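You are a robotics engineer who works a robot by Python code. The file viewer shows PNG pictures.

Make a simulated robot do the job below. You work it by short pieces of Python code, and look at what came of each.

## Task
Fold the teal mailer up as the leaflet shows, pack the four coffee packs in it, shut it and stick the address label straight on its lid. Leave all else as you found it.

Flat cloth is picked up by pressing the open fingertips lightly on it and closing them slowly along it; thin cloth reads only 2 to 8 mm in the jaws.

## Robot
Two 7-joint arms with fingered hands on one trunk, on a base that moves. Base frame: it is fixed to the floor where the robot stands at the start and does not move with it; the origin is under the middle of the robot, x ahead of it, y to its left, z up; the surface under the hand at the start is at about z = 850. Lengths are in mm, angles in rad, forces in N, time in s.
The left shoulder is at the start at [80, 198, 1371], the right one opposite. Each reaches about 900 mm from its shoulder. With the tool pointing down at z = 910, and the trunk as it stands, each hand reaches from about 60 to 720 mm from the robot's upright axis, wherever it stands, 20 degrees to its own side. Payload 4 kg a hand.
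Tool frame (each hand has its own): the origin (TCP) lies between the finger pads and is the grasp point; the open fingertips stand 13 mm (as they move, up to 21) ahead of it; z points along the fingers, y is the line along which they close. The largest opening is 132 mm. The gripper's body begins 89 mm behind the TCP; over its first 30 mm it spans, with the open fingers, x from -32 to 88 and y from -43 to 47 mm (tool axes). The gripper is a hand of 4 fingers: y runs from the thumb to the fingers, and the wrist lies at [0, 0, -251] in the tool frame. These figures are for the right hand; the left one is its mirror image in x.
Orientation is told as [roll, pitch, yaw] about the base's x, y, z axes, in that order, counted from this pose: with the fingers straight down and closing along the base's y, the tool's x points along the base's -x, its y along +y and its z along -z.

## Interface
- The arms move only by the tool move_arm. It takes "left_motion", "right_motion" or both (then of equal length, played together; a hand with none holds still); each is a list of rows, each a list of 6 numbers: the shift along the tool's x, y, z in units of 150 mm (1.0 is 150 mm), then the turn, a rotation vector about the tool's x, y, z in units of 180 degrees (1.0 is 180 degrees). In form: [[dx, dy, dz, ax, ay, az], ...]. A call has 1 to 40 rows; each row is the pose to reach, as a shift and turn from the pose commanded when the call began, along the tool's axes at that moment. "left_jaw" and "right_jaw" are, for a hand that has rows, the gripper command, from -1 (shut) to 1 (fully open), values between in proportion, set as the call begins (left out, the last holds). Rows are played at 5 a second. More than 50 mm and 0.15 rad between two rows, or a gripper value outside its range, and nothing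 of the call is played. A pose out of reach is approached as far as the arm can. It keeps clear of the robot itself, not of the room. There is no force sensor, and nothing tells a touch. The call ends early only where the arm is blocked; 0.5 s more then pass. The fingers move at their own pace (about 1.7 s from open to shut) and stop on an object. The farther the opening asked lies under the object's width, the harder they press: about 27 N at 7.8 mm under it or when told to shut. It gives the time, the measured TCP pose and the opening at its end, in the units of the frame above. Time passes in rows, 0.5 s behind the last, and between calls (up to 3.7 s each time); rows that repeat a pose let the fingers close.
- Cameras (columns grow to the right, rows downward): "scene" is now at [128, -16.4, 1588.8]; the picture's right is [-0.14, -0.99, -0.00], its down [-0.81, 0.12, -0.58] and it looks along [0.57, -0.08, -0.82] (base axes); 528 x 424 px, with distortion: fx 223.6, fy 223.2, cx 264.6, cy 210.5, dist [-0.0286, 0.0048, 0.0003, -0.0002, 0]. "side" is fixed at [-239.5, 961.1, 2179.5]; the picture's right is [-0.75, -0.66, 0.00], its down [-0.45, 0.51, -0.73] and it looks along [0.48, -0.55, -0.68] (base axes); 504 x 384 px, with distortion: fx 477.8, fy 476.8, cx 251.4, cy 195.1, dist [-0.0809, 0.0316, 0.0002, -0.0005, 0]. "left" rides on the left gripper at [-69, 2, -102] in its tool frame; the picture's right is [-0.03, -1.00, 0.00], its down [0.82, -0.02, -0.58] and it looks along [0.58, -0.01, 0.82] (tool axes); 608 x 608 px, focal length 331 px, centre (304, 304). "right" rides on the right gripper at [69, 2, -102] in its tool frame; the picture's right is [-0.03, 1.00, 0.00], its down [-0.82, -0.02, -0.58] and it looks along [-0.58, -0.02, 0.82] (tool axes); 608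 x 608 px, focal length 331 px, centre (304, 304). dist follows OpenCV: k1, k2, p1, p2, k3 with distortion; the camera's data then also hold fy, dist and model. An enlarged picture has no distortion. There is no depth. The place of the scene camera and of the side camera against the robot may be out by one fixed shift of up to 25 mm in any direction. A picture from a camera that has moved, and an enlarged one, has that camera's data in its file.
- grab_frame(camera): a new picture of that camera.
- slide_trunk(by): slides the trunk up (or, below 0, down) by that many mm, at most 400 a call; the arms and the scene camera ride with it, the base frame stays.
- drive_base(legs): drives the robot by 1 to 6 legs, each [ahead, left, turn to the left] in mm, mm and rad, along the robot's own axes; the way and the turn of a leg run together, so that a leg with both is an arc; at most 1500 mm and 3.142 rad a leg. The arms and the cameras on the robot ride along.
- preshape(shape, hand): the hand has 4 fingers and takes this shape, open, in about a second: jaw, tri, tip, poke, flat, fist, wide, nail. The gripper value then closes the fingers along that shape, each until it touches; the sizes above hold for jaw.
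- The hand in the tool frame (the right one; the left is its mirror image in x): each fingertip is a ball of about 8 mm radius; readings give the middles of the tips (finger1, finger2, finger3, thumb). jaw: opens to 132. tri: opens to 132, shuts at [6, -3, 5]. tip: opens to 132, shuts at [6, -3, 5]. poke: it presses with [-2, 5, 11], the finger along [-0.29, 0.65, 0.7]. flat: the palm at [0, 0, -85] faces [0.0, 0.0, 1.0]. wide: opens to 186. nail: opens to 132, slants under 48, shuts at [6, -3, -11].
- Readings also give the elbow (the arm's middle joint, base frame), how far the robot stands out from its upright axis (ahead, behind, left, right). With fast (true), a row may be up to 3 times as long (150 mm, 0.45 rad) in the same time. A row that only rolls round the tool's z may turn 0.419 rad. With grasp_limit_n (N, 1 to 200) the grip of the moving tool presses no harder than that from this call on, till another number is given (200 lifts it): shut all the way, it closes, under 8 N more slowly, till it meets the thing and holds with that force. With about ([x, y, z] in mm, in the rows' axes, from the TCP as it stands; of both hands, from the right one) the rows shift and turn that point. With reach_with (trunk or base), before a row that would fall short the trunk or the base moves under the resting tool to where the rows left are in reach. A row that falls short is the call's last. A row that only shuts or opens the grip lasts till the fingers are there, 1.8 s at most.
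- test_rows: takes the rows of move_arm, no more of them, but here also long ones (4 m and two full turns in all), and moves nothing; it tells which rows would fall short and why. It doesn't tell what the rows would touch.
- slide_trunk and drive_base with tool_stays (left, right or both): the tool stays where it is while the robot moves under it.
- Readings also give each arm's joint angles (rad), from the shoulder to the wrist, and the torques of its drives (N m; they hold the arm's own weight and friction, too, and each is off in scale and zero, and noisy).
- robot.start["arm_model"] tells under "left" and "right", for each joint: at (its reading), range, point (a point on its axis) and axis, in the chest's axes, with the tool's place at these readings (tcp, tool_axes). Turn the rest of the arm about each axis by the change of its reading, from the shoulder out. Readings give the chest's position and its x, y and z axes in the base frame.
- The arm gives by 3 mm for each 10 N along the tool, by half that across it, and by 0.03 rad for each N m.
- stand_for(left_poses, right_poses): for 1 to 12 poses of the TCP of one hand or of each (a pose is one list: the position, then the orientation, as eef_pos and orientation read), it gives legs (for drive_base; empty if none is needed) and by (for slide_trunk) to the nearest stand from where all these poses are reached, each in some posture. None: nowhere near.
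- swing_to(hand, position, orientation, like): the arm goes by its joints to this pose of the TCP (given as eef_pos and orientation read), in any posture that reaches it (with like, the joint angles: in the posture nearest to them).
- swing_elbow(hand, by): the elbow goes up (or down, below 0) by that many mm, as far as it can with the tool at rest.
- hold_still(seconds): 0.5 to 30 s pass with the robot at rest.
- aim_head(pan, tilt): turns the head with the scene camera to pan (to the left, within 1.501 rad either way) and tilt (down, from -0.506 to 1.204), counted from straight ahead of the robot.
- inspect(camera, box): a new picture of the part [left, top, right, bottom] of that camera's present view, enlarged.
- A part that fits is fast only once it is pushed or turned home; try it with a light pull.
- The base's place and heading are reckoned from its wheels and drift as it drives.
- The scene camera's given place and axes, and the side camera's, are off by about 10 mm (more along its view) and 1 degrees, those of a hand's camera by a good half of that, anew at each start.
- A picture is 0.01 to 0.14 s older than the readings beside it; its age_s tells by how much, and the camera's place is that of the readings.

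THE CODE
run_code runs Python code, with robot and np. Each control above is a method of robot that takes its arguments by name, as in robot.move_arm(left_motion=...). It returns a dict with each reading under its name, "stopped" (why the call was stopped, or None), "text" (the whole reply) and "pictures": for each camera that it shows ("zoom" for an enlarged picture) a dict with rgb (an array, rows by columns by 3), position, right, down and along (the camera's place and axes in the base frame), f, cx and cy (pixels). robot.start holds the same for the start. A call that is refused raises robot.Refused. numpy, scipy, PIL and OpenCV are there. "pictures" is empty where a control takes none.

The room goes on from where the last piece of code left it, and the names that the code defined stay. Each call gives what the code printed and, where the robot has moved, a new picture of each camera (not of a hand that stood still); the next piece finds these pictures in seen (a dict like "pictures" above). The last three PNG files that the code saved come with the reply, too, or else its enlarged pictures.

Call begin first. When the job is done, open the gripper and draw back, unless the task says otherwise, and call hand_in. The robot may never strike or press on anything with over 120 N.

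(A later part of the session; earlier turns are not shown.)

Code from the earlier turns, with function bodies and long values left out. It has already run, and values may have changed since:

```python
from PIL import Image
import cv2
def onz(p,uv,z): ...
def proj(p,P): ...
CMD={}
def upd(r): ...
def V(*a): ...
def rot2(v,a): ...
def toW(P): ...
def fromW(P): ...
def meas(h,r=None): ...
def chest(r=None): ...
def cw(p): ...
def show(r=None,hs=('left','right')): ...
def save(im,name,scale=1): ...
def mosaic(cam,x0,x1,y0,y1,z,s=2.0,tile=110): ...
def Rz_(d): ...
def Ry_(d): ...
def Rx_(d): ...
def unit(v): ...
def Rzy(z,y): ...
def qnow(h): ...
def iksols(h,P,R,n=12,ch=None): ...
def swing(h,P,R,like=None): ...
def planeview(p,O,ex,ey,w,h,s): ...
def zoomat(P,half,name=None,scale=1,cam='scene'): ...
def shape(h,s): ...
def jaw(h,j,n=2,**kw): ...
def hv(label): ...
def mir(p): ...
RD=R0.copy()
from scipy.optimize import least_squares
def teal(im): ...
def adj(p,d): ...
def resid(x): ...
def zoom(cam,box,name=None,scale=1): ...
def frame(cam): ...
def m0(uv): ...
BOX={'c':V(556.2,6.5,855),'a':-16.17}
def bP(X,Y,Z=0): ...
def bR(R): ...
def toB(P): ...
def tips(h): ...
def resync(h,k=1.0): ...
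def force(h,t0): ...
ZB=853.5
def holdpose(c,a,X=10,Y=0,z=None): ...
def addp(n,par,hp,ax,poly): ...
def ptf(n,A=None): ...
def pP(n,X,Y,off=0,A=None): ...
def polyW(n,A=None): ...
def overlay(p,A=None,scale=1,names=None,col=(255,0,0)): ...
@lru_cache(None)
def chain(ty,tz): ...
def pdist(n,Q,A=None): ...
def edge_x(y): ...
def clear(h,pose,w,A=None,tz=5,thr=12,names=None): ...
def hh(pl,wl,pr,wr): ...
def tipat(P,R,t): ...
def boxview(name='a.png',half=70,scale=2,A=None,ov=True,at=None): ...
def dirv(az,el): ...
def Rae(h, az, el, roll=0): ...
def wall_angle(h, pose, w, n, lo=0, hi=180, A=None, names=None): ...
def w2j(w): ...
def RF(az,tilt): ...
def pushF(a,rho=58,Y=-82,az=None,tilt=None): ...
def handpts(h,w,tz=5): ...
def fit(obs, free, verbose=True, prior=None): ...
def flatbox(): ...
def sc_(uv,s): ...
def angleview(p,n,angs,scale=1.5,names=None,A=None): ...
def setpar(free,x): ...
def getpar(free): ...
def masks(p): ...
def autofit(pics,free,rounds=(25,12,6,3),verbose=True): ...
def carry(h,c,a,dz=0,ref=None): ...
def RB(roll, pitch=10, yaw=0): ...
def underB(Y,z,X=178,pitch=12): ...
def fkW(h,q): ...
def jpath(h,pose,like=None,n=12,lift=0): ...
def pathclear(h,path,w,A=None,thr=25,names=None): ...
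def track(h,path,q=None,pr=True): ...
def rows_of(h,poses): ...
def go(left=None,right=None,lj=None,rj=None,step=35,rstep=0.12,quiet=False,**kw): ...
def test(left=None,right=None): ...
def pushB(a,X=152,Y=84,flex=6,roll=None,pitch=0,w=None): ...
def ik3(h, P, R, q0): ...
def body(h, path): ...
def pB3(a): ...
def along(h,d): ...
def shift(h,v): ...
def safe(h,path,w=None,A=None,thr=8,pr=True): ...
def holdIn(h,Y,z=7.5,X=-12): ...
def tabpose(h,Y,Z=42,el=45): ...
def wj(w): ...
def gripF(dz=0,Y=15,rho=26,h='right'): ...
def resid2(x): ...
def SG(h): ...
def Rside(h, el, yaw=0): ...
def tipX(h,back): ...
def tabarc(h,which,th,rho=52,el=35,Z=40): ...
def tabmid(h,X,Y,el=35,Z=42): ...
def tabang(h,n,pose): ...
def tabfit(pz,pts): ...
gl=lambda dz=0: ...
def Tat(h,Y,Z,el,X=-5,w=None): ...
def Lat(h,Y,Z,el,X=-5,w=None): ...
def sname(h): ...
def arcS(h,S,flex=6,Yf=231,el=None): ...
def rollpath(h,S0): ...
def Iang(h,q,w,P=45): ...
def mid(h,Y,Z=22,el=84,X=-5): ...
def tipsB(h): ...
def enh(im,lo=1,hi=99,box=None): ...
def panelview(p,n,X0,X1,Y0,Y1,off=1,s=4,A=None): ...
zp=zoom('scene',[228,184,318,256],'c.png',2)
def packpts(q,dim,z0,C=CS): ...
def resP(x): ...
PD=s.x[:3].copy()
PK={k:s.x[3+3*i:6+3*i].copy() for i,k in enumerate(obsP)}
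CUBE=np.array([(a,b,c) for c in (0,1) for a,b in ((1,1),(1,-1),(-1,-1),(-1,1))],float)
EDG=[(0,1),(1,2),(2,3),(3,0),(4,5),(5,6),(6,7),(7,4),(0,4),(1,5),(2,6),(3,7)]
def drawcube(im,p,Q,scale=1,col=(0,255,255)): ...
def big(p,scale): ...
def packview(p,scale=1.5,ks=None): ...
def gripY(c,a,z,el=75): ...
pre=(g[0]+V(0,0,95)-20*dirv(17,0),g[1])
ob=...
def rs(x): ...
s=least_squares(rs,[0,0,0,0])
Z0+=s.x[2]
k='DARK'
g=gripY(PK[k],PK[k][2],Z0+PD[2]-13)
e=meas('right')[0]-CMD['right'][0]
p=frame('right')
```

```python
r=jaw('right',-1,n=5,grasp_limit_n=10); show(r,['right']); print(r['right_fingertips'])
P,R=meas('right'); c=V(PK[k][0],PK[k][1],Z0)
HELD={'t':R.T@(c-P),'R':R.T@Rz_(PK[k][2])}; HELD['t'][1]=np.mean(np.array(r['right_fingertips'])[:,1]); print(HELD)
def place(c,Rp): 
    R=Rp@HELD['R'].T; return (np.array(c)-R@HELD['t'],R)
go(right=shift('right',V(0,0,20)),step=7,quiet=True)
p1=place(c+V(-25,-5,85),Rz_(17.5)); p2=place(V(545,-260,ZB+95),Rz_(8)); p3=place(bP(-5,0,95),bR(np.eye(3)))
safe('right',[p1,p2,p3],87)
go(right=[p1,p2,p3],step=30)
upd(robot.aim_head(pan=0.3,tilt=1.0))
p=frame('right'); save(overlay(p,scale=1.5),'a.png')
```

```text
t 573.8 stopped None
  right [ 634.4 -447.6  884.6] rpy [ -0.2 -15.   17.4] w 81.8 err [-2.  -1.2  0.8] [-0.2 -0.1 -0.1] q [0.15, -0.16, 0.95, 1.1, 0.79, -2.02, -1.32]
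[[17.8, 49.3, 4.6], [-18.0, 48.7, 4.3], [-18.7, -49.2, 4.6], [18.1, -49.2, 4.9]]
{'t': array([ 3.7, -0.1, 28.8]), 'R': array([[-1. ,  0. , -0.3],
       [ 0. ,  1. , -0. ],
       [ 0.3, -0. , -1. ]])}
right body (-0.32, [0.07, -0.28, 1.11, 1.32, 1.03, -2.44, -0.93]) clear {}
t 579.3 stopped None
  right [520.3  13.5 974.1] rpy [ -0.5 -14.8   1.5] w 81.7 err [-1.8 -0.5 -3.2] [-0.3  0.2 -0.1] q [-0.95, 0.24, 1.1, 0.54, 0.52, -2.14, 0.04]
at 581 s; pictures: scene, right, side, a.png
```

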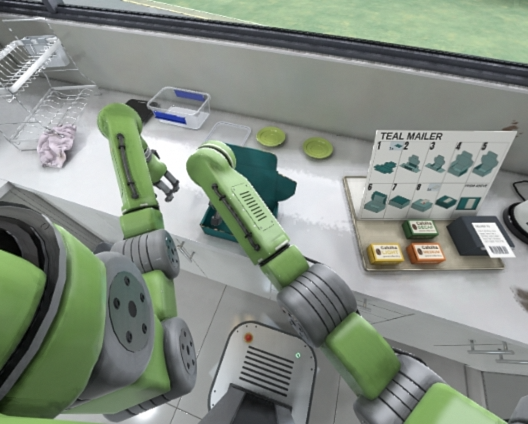

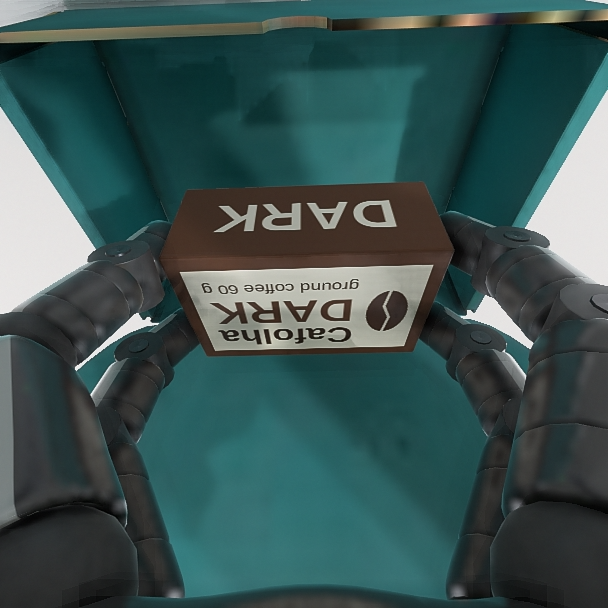

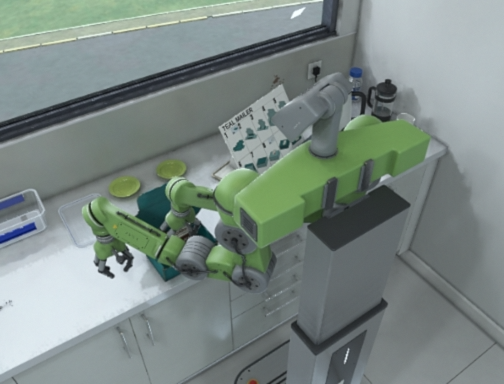

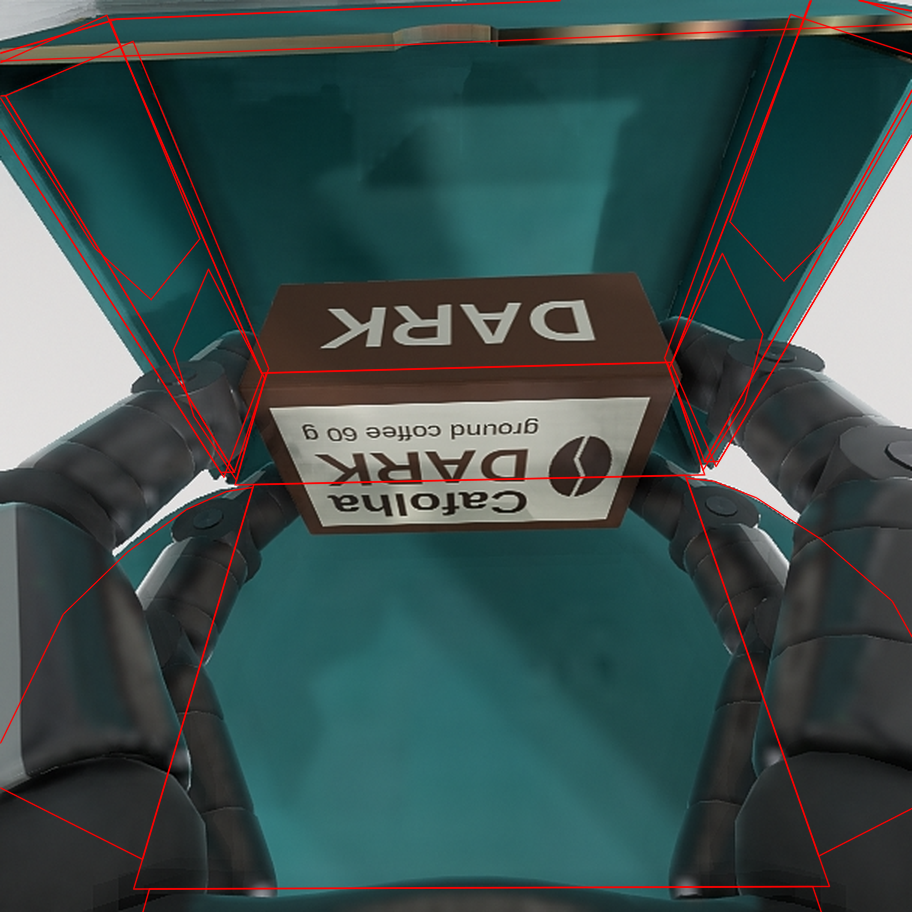

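```python
print(toB(onz(p,(445/1.5,35/1.5),ZB+66)))
pL=frame('left'); ps=zoomat(bP(30,0,90),60)
autofit([p,pL],['x','y','a'],rounds=(8,5,3))
save(overlay(p,scale=1.5),'a.png'); save(overlay(ps,scale=1.5),'b.png')
tg=place(bP(37,22,0.5),bR(np.eye(3)))
print(clear('right',tg,85,thr=15),clear('right',tg,94,thr=15))
```

```text
[-75.5  -2.4  66. ]
{'x': 530.8, 'y': 12.8, 'a': 1.0} n 170 med 0.44
{'base': (11.6, 4), 'B': (13.3, 4), 'BL': (10.7, -37), 'SL': (12.2, -49), 'PL': (6.3, -49), 'IL': (6.3, -49), 'table': (13.6, 4)} {'base': (11.6, 4), 'B': (13.3, 4), 'FL': (13.8, -32), 'BL': (8.4, -14), 'SL': (10.9, -14), 'PL': (5.1, -43), 'IL': (4.9, -14), 'table': (13.6, 4)}
at 581 s; pictures: a.png, b.png
```

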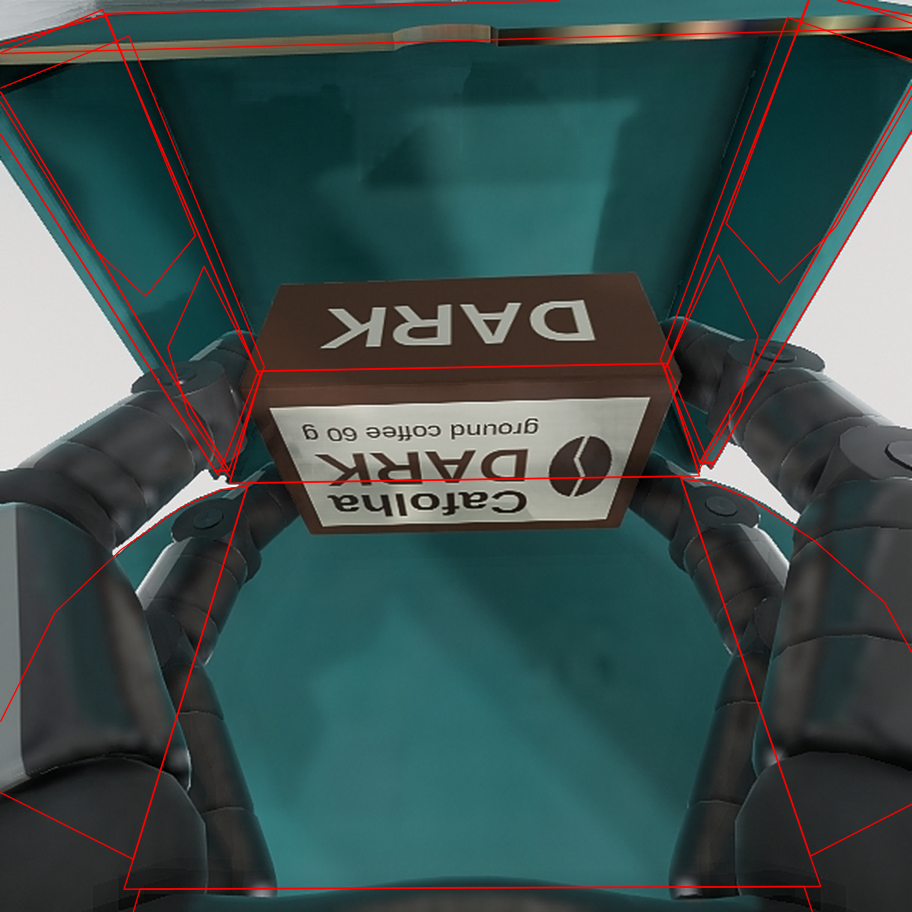

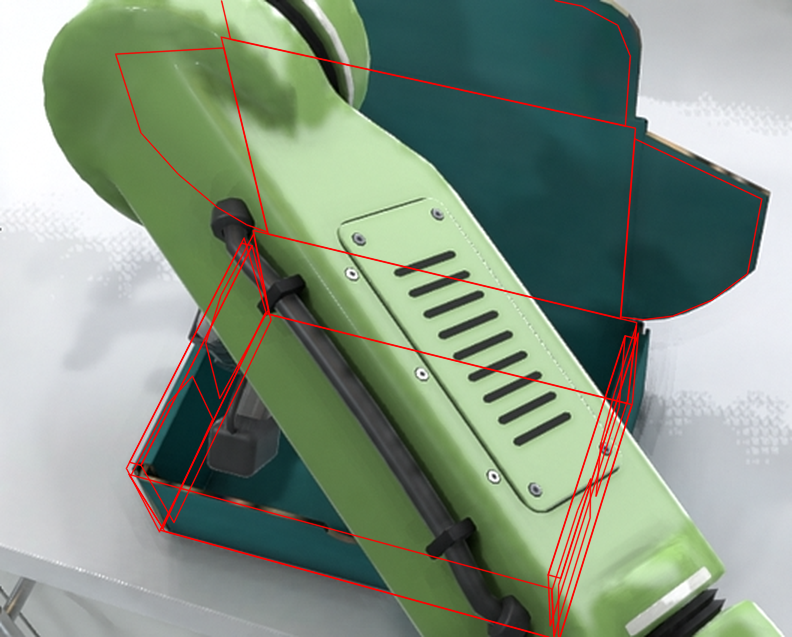

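```python
def precise(h,pose,k=0.7,step=6):
    e=meas(h)[0]-CMD[h][0]
    return go(**{h:(pose[0]-k*e,pose[1])},step=step,quiet=True)
go(right=[place(bP(20,18,70),bR(np.eye(3))),place(bP(34,21,18),bR(np.eye(3)))],step=15)
precise('right',place(bP(37,22,0),bR(np.eye(3)))); print(toB(meas('right')[0]+meas('right')[1]@HELD['t']))
r=jaw('right',w2j(94),n=4); show(r,['right'])
go(right=shift('right',bR(np.eye(3))@V(-4,0,30)),step=10,quiet=True)
go(right=tipat(bP(15,0,95),bR(Rae('right',0,75)),(0,0,5)),step=20)
PB={'DARK':V(37,22,0)}
def boxpacks(p,scale=1.5,box=True):
    im=overlay(p,scale=scale,names=['base','F','IL','IR','B']) if box else big(p,scale)
    for k,q in PB.items():
        c=bP(q[0],q[1],0); drawcube(im,p,packpts((c[0],c[1],BOX['a']+q[2]),PD,ZB,CUBE),scale)
    return im
p=frame('right'); save(boxpacks(p),'a.png')
```

```text
t 583.2 stopped None
  right [558.3  33.4 898. ] rpy [ -0.4 -14.8   1. ] w 81.7 err [-2.2 -1.1 -2.3] [-0.2  0.2 -0. ] q [-0.91, 0.47, 0.74, 0.45, 0.36, -1.82, -0.1]
[40.  22.   0.7]
t 586.0 stopped None
  right [565.5  36.2 882.7] rpy [ -0.3 -14.9   1. ] w 91.5 err [ 0.5 -0.2 -1.2] [-0.1  0.1  0. ] q [-0.91, 0.52, 0.66, 0.43, 0.33, -1.75, -0.13]
t 588.2 stopped None
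  right [545.4  11.  951.4] rpy [ -0.1 -15.1   1.1] w 91.6 err [ 0.9 -2.  -1.9] [-0.1 -0.1  0.1] q [-0.91, 0.3, 1.01, 0.51, 0.47, -2.03, -0.03]
at 588 s; pictures: scene, right, side, a.png
```

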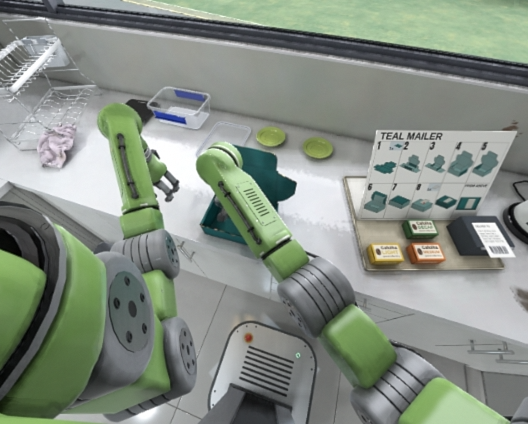

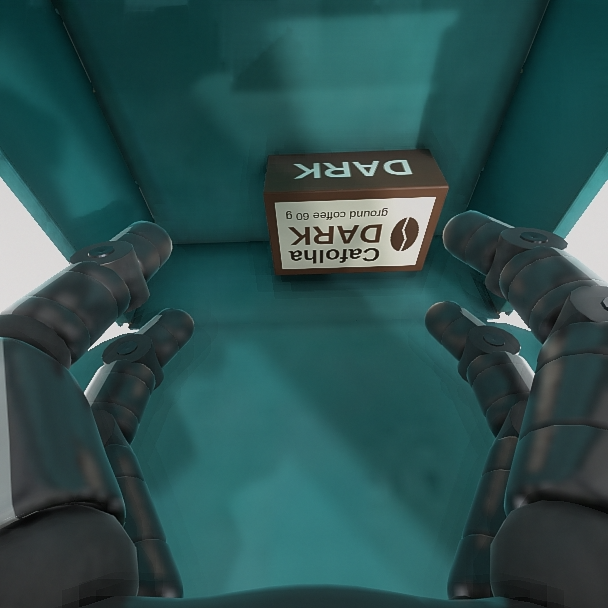

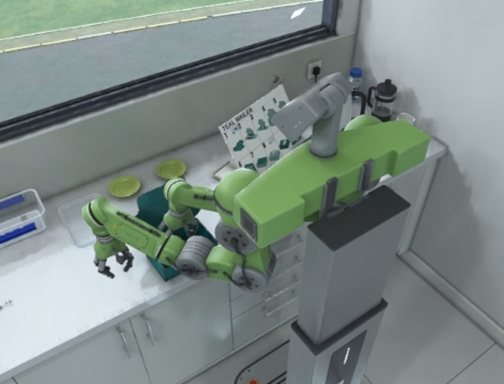

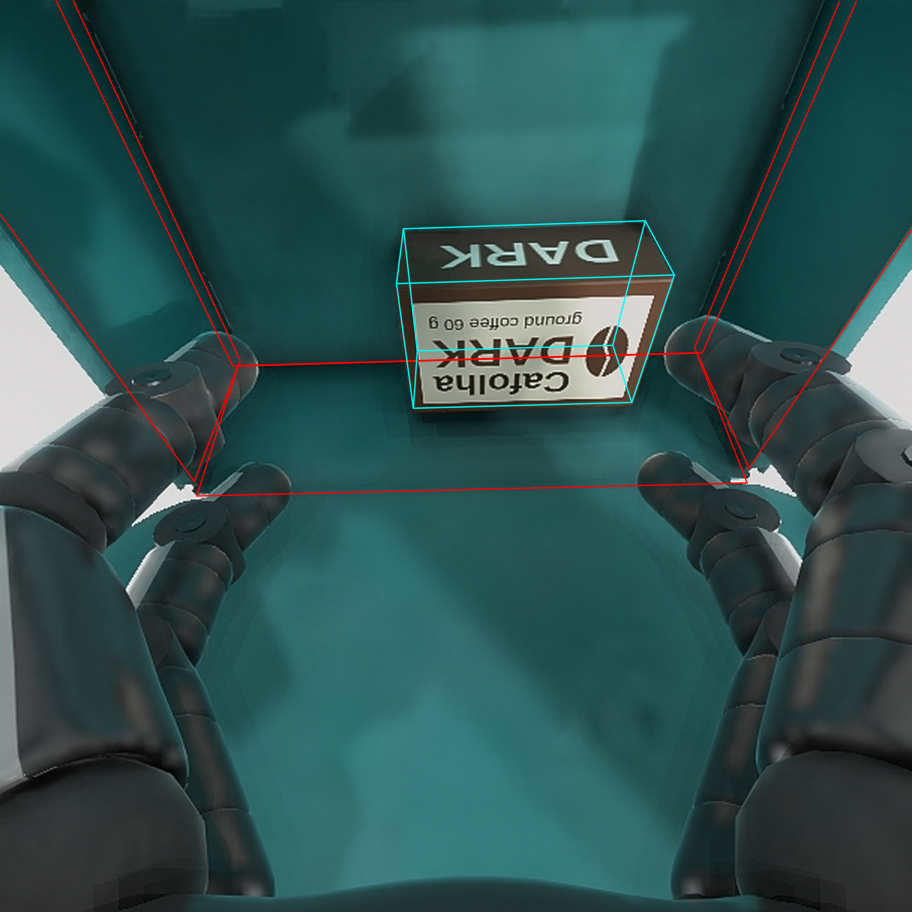

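```python
def pushY(X,Y,Z,el=75): return tipat(bP(X,Y,Z),bR(Rae('right',0,el)),(0,74,5))
path=[pushY(25,-36,92),pushY(37,-36,50),pushY(37,-36,22)]
safe('right',path+[pushY(37,-4,22)],132)
go(right=path[0],rj=1,step=12,quiet=True); go(right=path[1:],step=12)
go(right=pushY(37,-14,22),step=4,quiet=True); precise('right',pushY(37,-4.5,22),step=3); print(tipsB('right'))
go(right=[pushY(37,-14,24),pushY(25,-16,92)],step=15,quiet=True)
look=tipat(bP(0,0,105),bR(Rae('right',0,78)),(0,0,5)); go(right=look)
PB['DARK']=V(37,47,0)
p=frame('right'); save(boxpacks(p),'a.png')
```

```text
right body (-0.96, [-0.73, -0.04, 1.11, 0.9, 0.61, -2.2, -0.12]) clear {}
t 592.4 stopped None
  right [569.4 -99.1 879.7] rpy [ -0.3 -15.    1. ] w 131.8 err [ 1.  -2.6 -0.6] [-0.3  0.  -0. ] q [-0.72, -0.04, 1.08, 0.72, 0.43, -1.89, -0.27]
[[  20.3   -5.6   13.4]
 [  54.2   -5.3   23.5]
 [  54.7 -153.2   24.7]
 [  19.7 -153.3   15.5]]
t 597.9 stopped None
  right [530.9  14.5 960.7] rpy [ -0.4 -12.    1. ] w 131.8 err [ 1.2  1.7 -2.7] [-0.4 -0.  -0.1] q [-0.92, 0.32, 1.06, 0.43, 0.53, -2.08, 0.01]
at 598 s; pictures: scene, right, side, a.png
```

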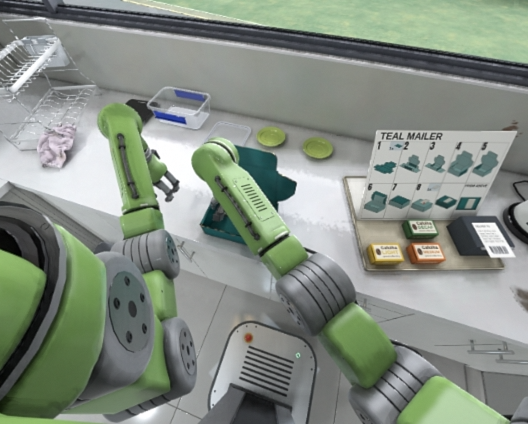

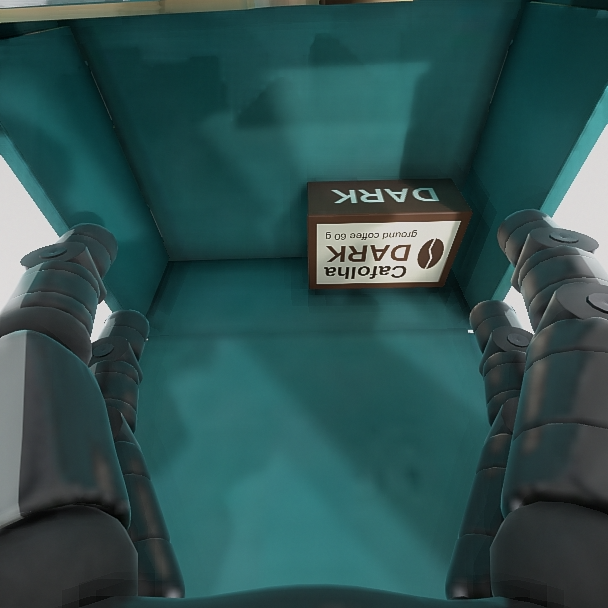

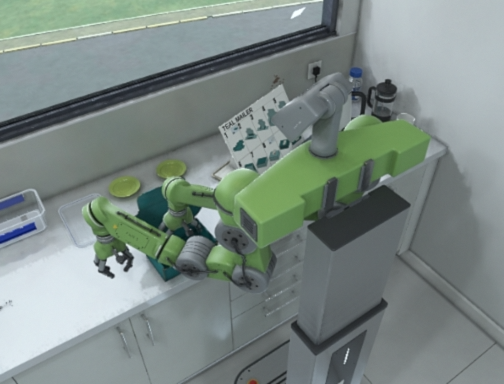

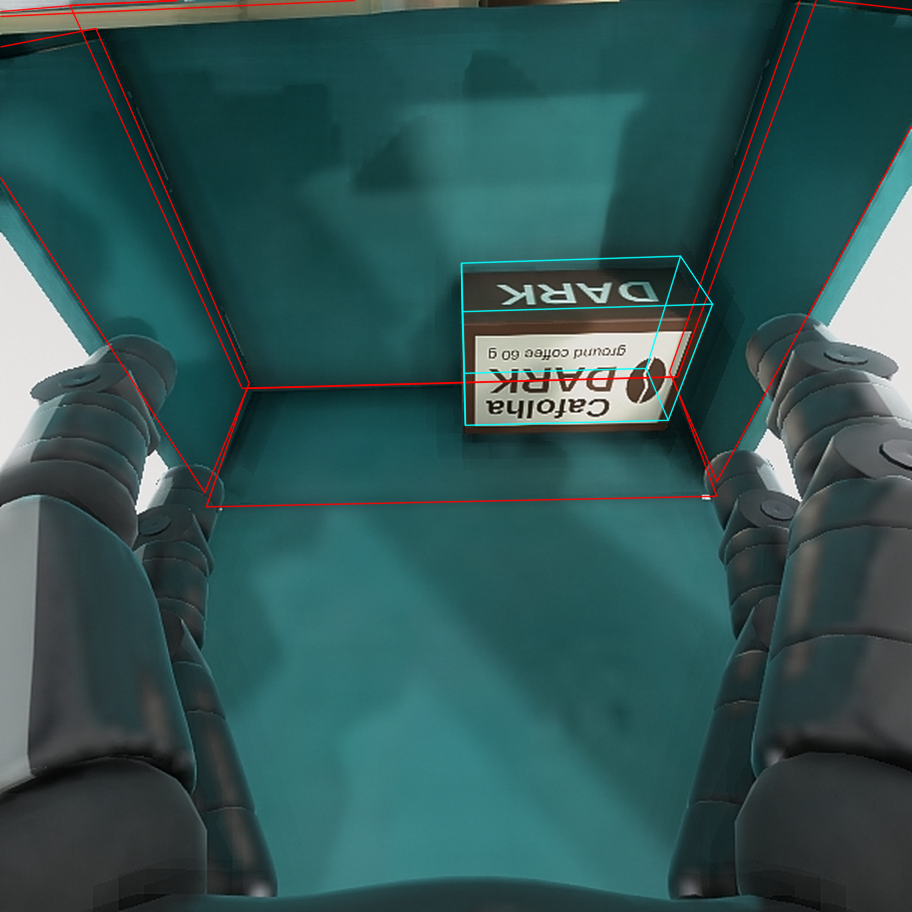

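```python
PB['DARK']=V(41,46,0); del PK['DARK']
k='DECAF'; g=gripY(PK[k],PK[k][2],Z0+PD[2]-13)
pre=(g[0]+V(0,0,60)-12*dirv(17,0),g[1])
path=[(V(520,-150,985),Rae('right',4,78)),(V(590,-450,985),Rae('right',14,75)),pre]
safe('right',path+[g],104)
go(right=path,rj=w2j(104))
p=frame('right'); save(packview(p),'a.png')
```

```text
right body (-0.24, [0.05, -0.37, 1.23, 1.3, 1.04, -2.48, -0.84]) clear {}
t 602.2 stopped None
  right [ 666.3 -576.6  944.5] rpy [  0.2 -14.9  16.8] w 101.9 err [ 1.6 -2.5  0.6] [ 0.1  0.1 -0.1] q [0.4, 0.08, 1.11, 0.71, 0.87, -2.08, -1.52]
at 602 s; pictures: scene, right, side, a.png
```

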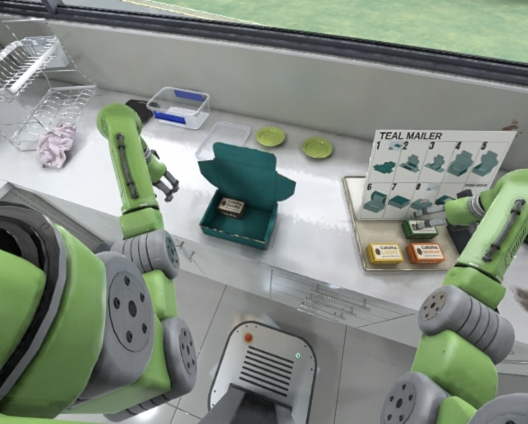

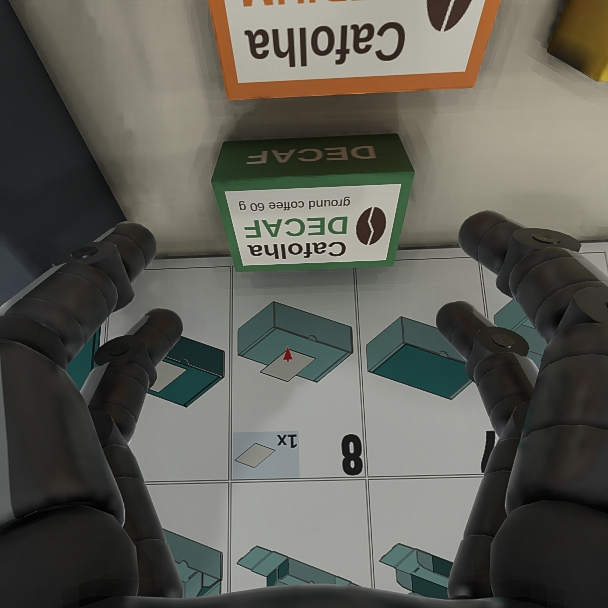

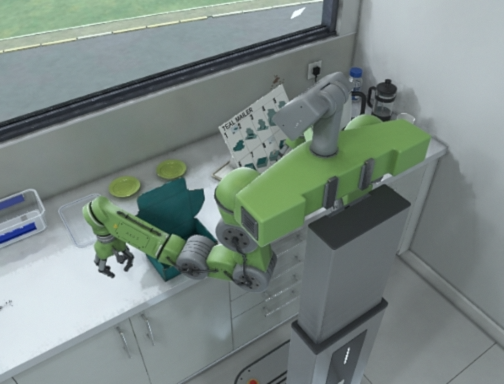

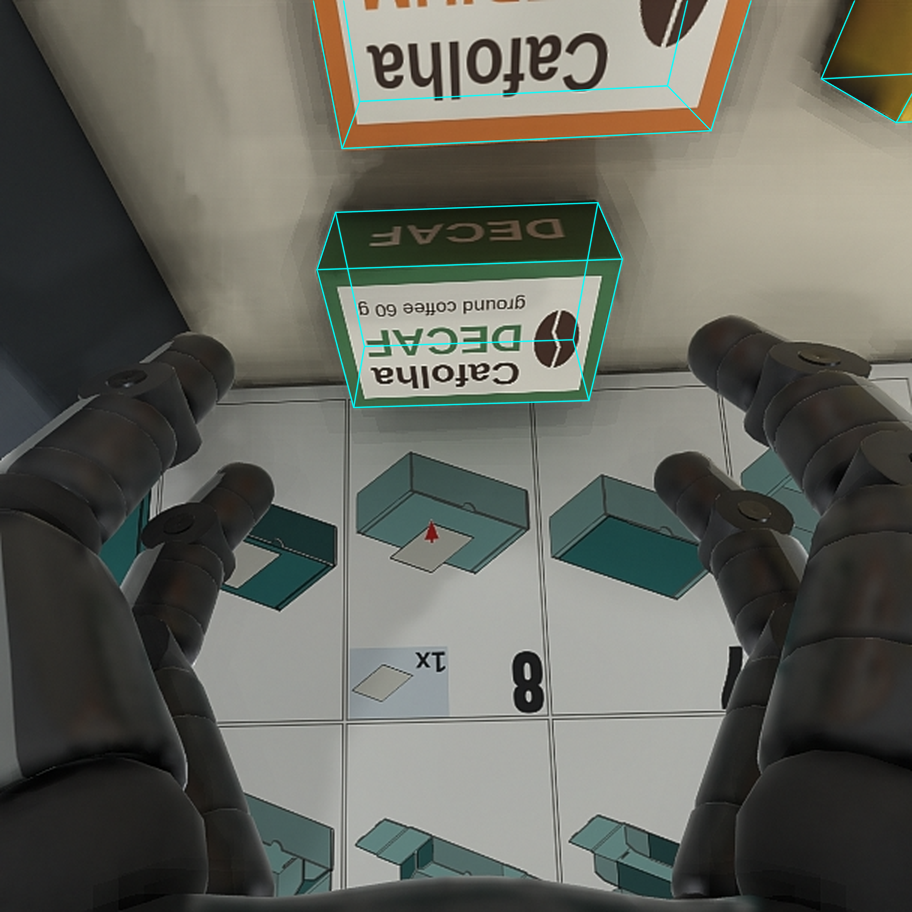

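```python
print('dispenser side',np.round((onz(p,(122,218),Z0)-V(PK[k][0],PK[k][1],Z0))@Rz_(17.4),1))
def pick(k,g,lim=10):
    go(right=(g[0]+V(0,0,22),g[1]),step=15,quiet=True); precise('right',g,0.6,8); print('off',meas('right')[0]-g[0])
    r=jaw('right',-1,n=5,grasp_limit_n=lim); print(r['right_grip_width'],r['right_fingertips'])
    P,R=meas('right'); c=V(PK[k][0],PK[k][1],Z0)
    HELD.update(t=R.T@(c-P),R=R.T@Rz_(PK[k][2])); HELD['t'][1]=np.mean(np.array(r['right_fingertips'])[:,1]); print(HELD['t'])
    go(right=shift('right',V(0,0,20)),step=7,quiet=True)
    return c
c=pick(k,g)
p1=place(c+V(-25,-5,85),Rz_(17.5)); p2=place(V(560,-300,ZB+95),Rz_(8)); p3=place(bP(-15,10,95),bR(np.eye(3)))
safe('right',[p1,p2,p3],87)
go(right=[p1,p2,p3],step=30)
p=frame('right'); save(boxpacks(p),'a.png')
```

```text
dispenser side [  14.5 -114.4    0. ]
off [ 1.7 -0.9 -0.1]
81.1 [[18.0, 48.2, 4.8], [-18.5, 48.2, 4.8], [-18.1, -49.6, 5.4], [17.8, -50.2, 5.5]]
[ 7.1 -0.8 27.1]
right body (-0.31, [0.12, -0.26, 1.17, 1.2, 0.99, -2.38, -0.98]) clear {}
t 613.0 stopped None
  right [514.3  24.  976.6] rpy [ -0.6 -14.7   1.1] w 80.9 err [-1.2  0.7  0.1] [-0.7  0.2  0.1] q [-0.97, 0.27, 1.19, 0.35, 0.48, -2.06, 0.04]
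at 613 s; pictures: scene, right, side, a.png
```

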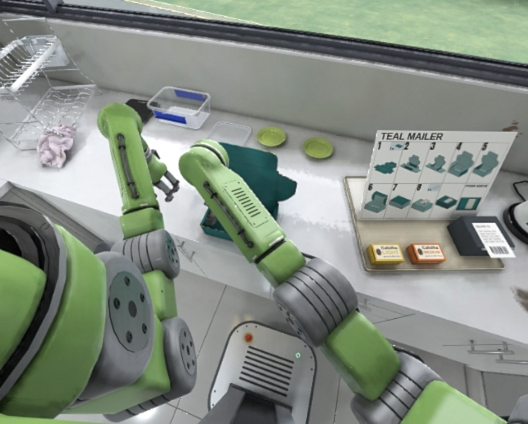

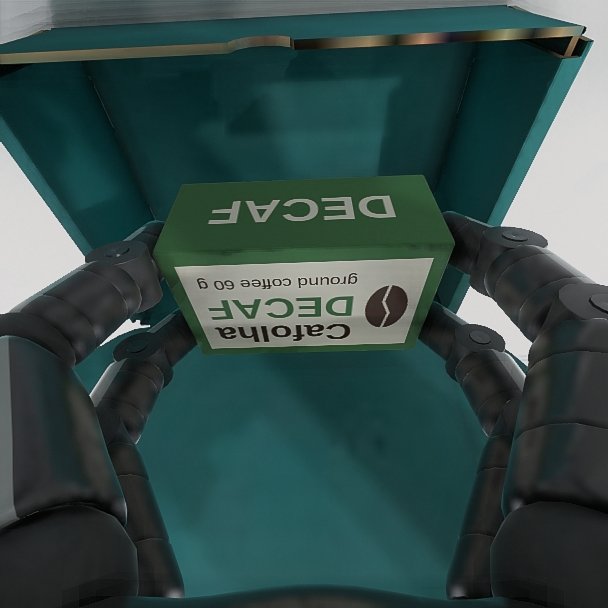

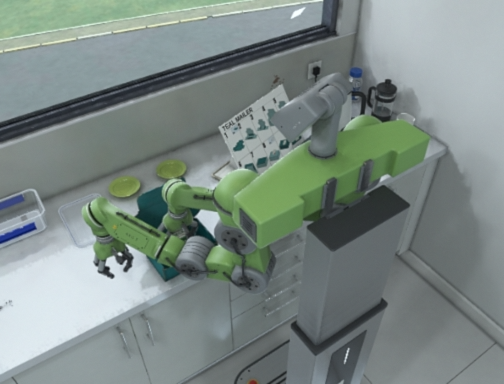

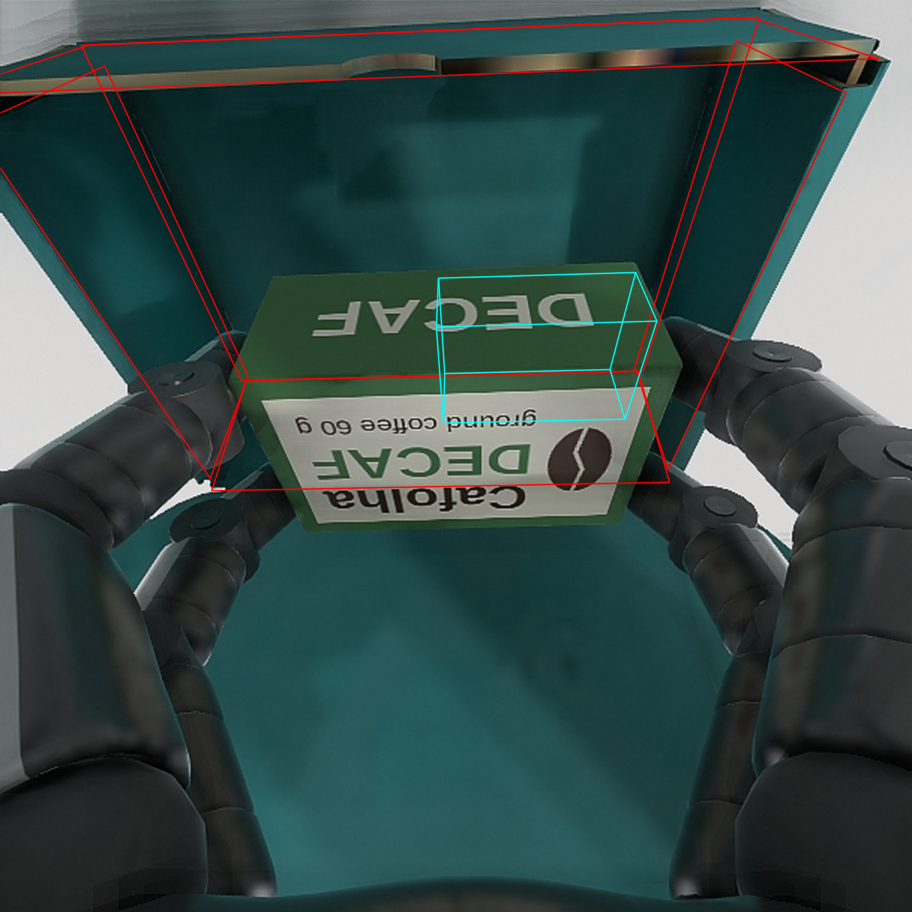

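```python
I3=np.eye(3)
tg=place(bP(-22,22,0),bR(I3)); print(clear('right',tg,94,thr=15))
go(right=[place(bP(-22,19,70),bR(I3)),place(bP(-23,21,16),bR(I3))],step=15)
precise('right',tg); print(toB(meas('right')[0]+meas('right')[1]@HELD['t']))
r=jaw('right',w2j(94),n=4)
go(right=shift('right',V(0,0,30)),step=10,quiet=True)
go(right=tipat(bP(-18,0,95),bR(Rae('right',0,75)),(0,0,5)),step=20)
PB['DECAF']=V(-22,22,0)
p=frame('right'); save(boxpacks(p),'a.png')
```

```text
{'base': (10.5, 4), 'F': (10.0, -49), 'FL': (7.8, -14), 'SL': (10.3, -14), 'PL': (4.7, -43), 'IL': (4.3, -14), 'table': (12.5, 4)}
t 615.1 stopped None
  right [509.7  33.6 894. ] rpy [ -0.1 -15.    0.9] w 80.9 err [ 2.4 -0.7 -3.5] [-0.1 -0.1 -0. ] q [-0.99, 0.27, 1.0, 0.38, 0.35, -1.82, -0.02]
[-22.7  23.7   2.4]
t 620.2 stopped None
  right [511.3  13.3 950.3] rpy [ -0.1 -15.    0.9] w 94.1 err [-0.2  0.8 -3. ] [-0.1  0.  -0.2] q [-0.96, 0.18, 1.21, 0.39, 0.44, -2.0, 0.01]
at 620 s; pictures: scene, right, side, a.png
```

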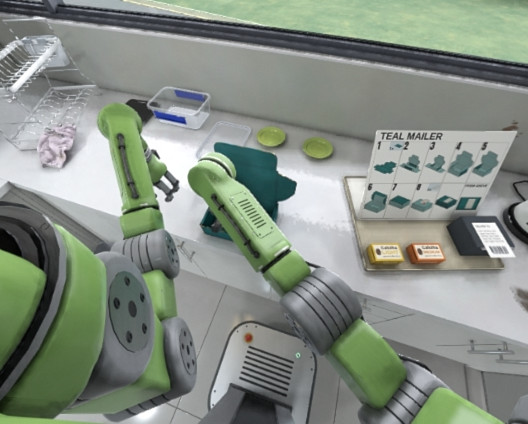

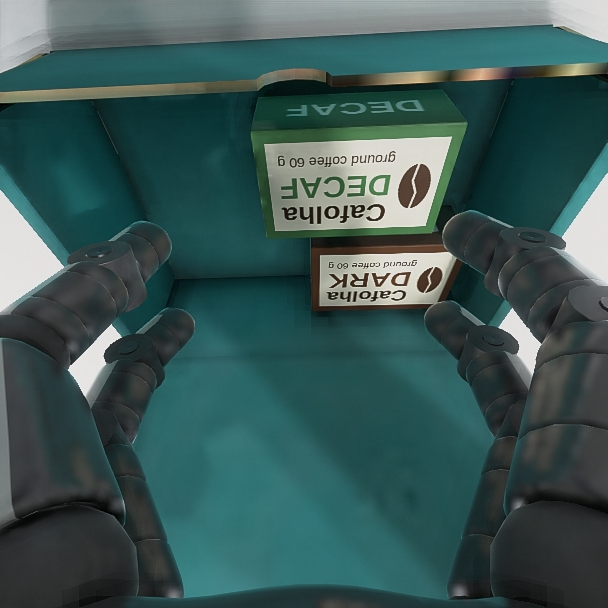

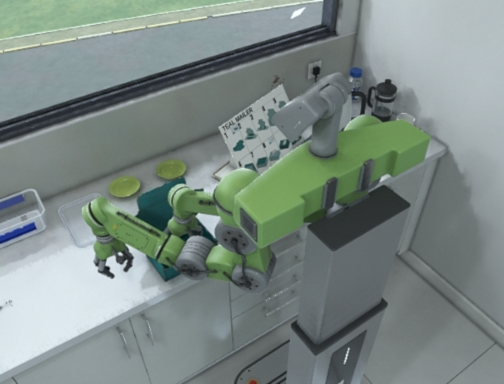

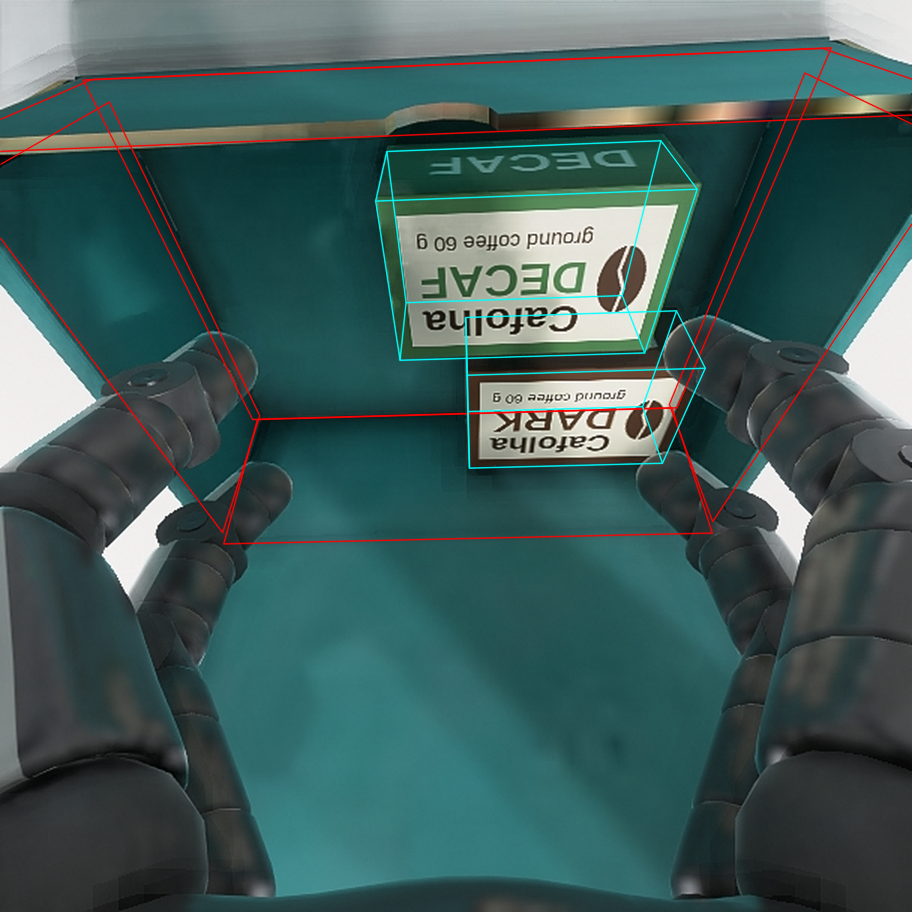

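```python
X=-23
path=[pushY(X,-36,92,80),pushY(X,-36,50,80),pushY(X,-36,22,80)]
safe('right',path+[pushY(X,-4,22,80)],132)
go(right=path[0],rj=1,step=12,quiet=True); go(right=path[1:],step=12,quiet=True)
go(right=pushY(X,-14,22,80),step=4,quiet=True); precise('right',pushY(X,-3.0,22,80),step=3); print(tipsB('right'))
go(right=[pushY(X,-14,24,80),pushY(X,-16,100,80)],step=15,quiet=True)
PB['DECAF']=V(-23,47.5,0); del PK['DECAF']
p=frame('right'); save(boxpacks(p),'a.png')
RX=Rz_(-90)@RD
def gripX(c,a,z): return tipat(V(c[0],c[1],z),Rz_(a)@RX,(0,0,5))
k='MEDIUM'; g=gripX(PK[k],PK[k][2],Z0+PD[2]-12)
pre=(g[0]+V(0,0,70),g[1])
path=[(V(520,-240,975),Rz_(-25)@RD),(V(560,-480,970),Rz_(-60)@RD),pre]
safe('right',path+[g],70)
go(right=path,rj=w2j(72))
p=frame('right'); save(packview(p),'b.png')
```

```text
right body (-0.78, [-0.78, -0.22, 1.28, 0.69, 0.53, -1.98, -0.17]) clear {}
[[ -41.1   -3.7   16.2]
 [  -5.3   -4.5   22.2]
 [  -5.4 -150.5   24.5]
 [ -40.6 -151.1   18.3]]
right body (-0.18, [0.08, -0.42, 1.6, 0.76, 1.02, -2.54, 0.3]) clear {}
t 633.5 stopped None
  right [ 591.9 -583.5  955.8] rpy [  0.1  -0.3 -72.7] w 71.6 err [ 0.8 -1.1  0.7] [-0.3 -0.1 -0.1] q [0.39, -0.05, 1.39, 0.52, 0.88, -2.36, 0.2]
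at 634 s; pictures: scene, right, side, a.png, b.png
```

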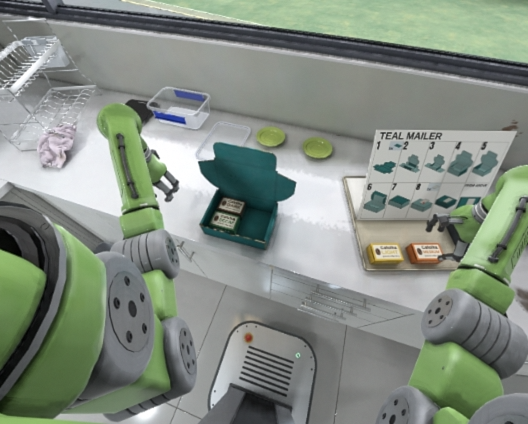

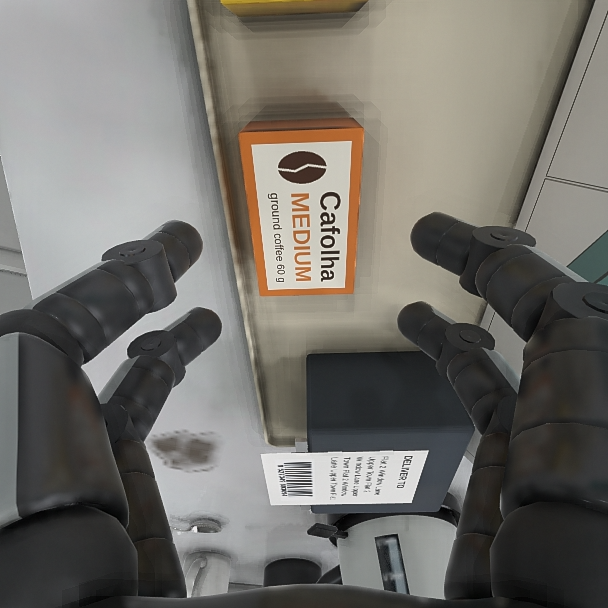

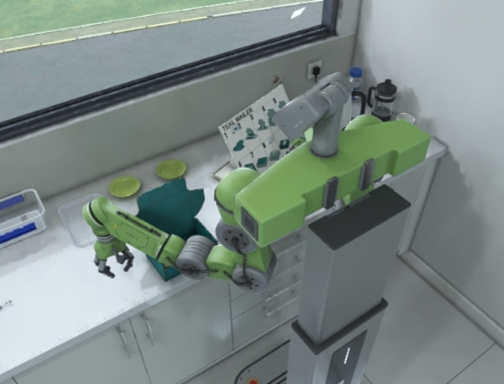

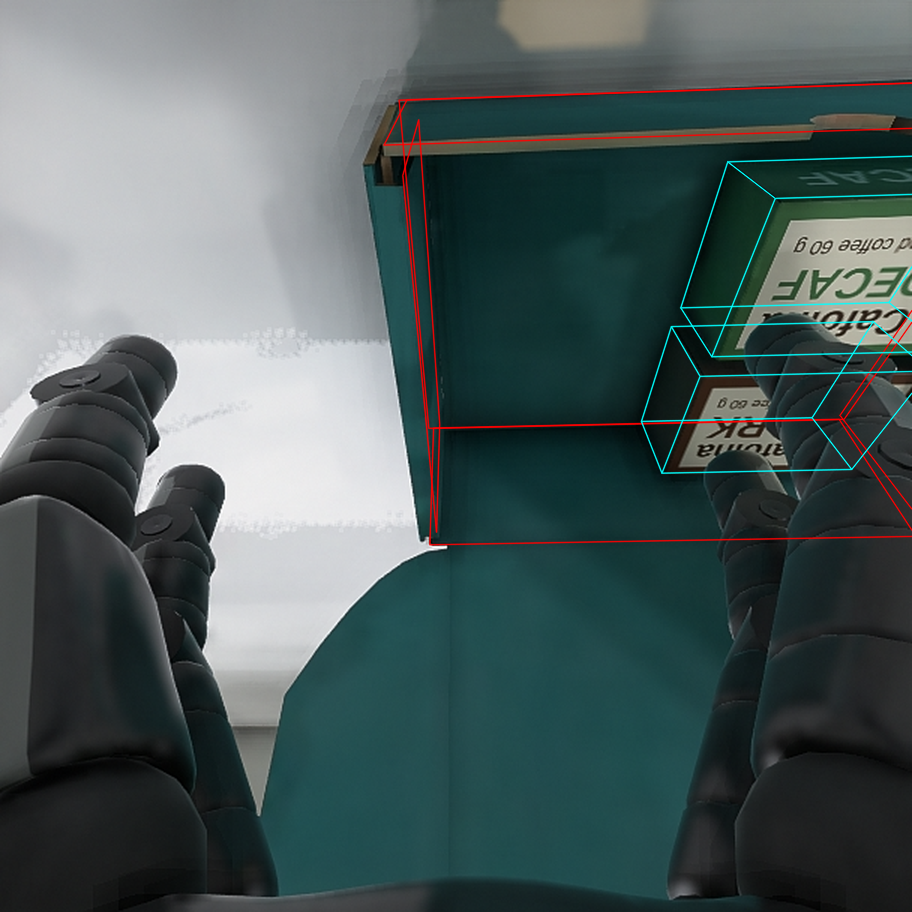

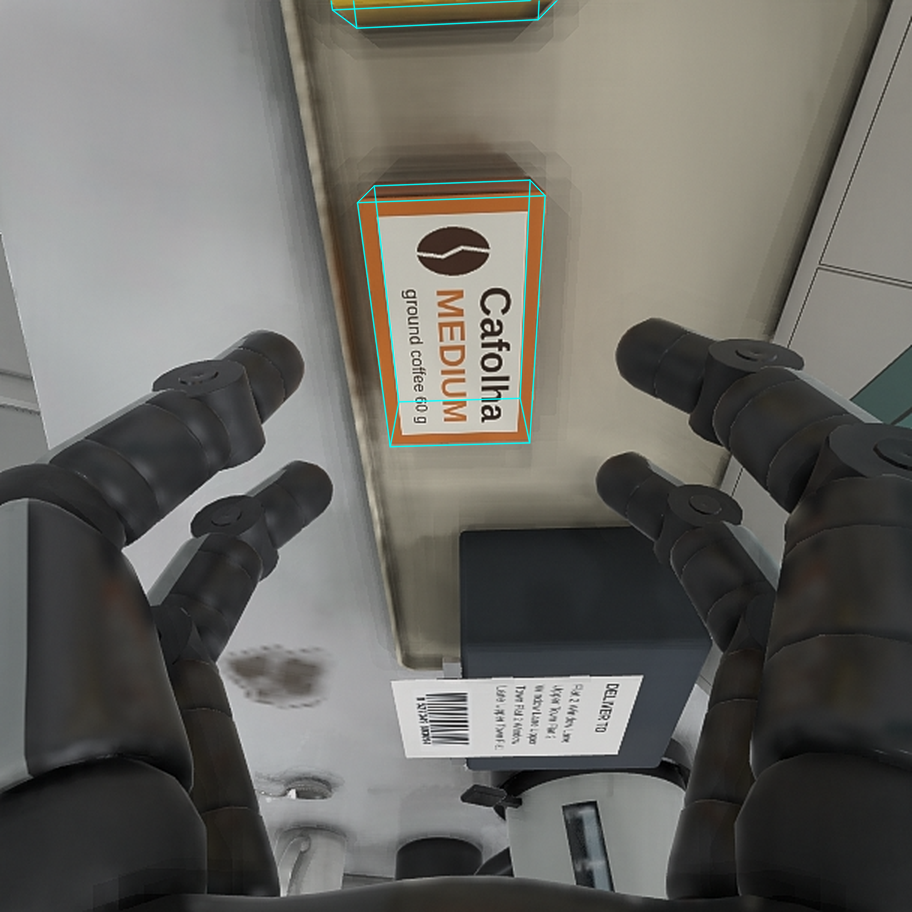

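```python
LAB=[zoom('right',[240,420,440,540])]
g=gripX(PK[k],PK[k][2],Z0+PD[2]-10)
c=pick(k,g)
p1=place(c+V(-10,0,85),Rz_(17.5)); p2=place(V(540,-300,ZB+95),Rz_(8)); p3=place(bP(-5,-47,92),bR(I3))
safe('right',[p1,p2,p3,place(bP(2,-47,0),bR(I3))],55)
go(right=[p1,p2,p3],step=30)
p=frame('right'); save(boxpacks(p),'a.png')
print(pathclear('right',[place(bP(2,-47,60),bR(I3)),place(bP(2,-47,0),bR(I3))],60))
```

```text
off [-1.   0.9  0. ]
51.5 [[18.3, 33.0, 4.6], [-18.1, 33.3, 4.6], [-17.7, -33.1, 4.9], [17.6, -32.8, 5.4]]
[-0.5  0.1 31.3]
right body (-0.24, [0.09, -0.35, 1.52, 0.81, 1.09, -2.64, 0.79]) clear {}
t 644.0 stopped None
  right [525.1 -33.2 975.9] rpy [ -0.3  -0.3 -89.2] w 51.3 err [-1.4  0.4 -0.9] [-0.1  0.4 -0.1] q [-0.79, 0.3, 1.25, 0.24, 0.81, -2.25, 1.59]
{'lid': (7.3, -46), 'F': (9.0, -40), 'B': (9.1, -40), 'base': (18.2, 4), 'table': (20.2, 4)}
at 644 s; pictures: scene, right, side, a.png
```

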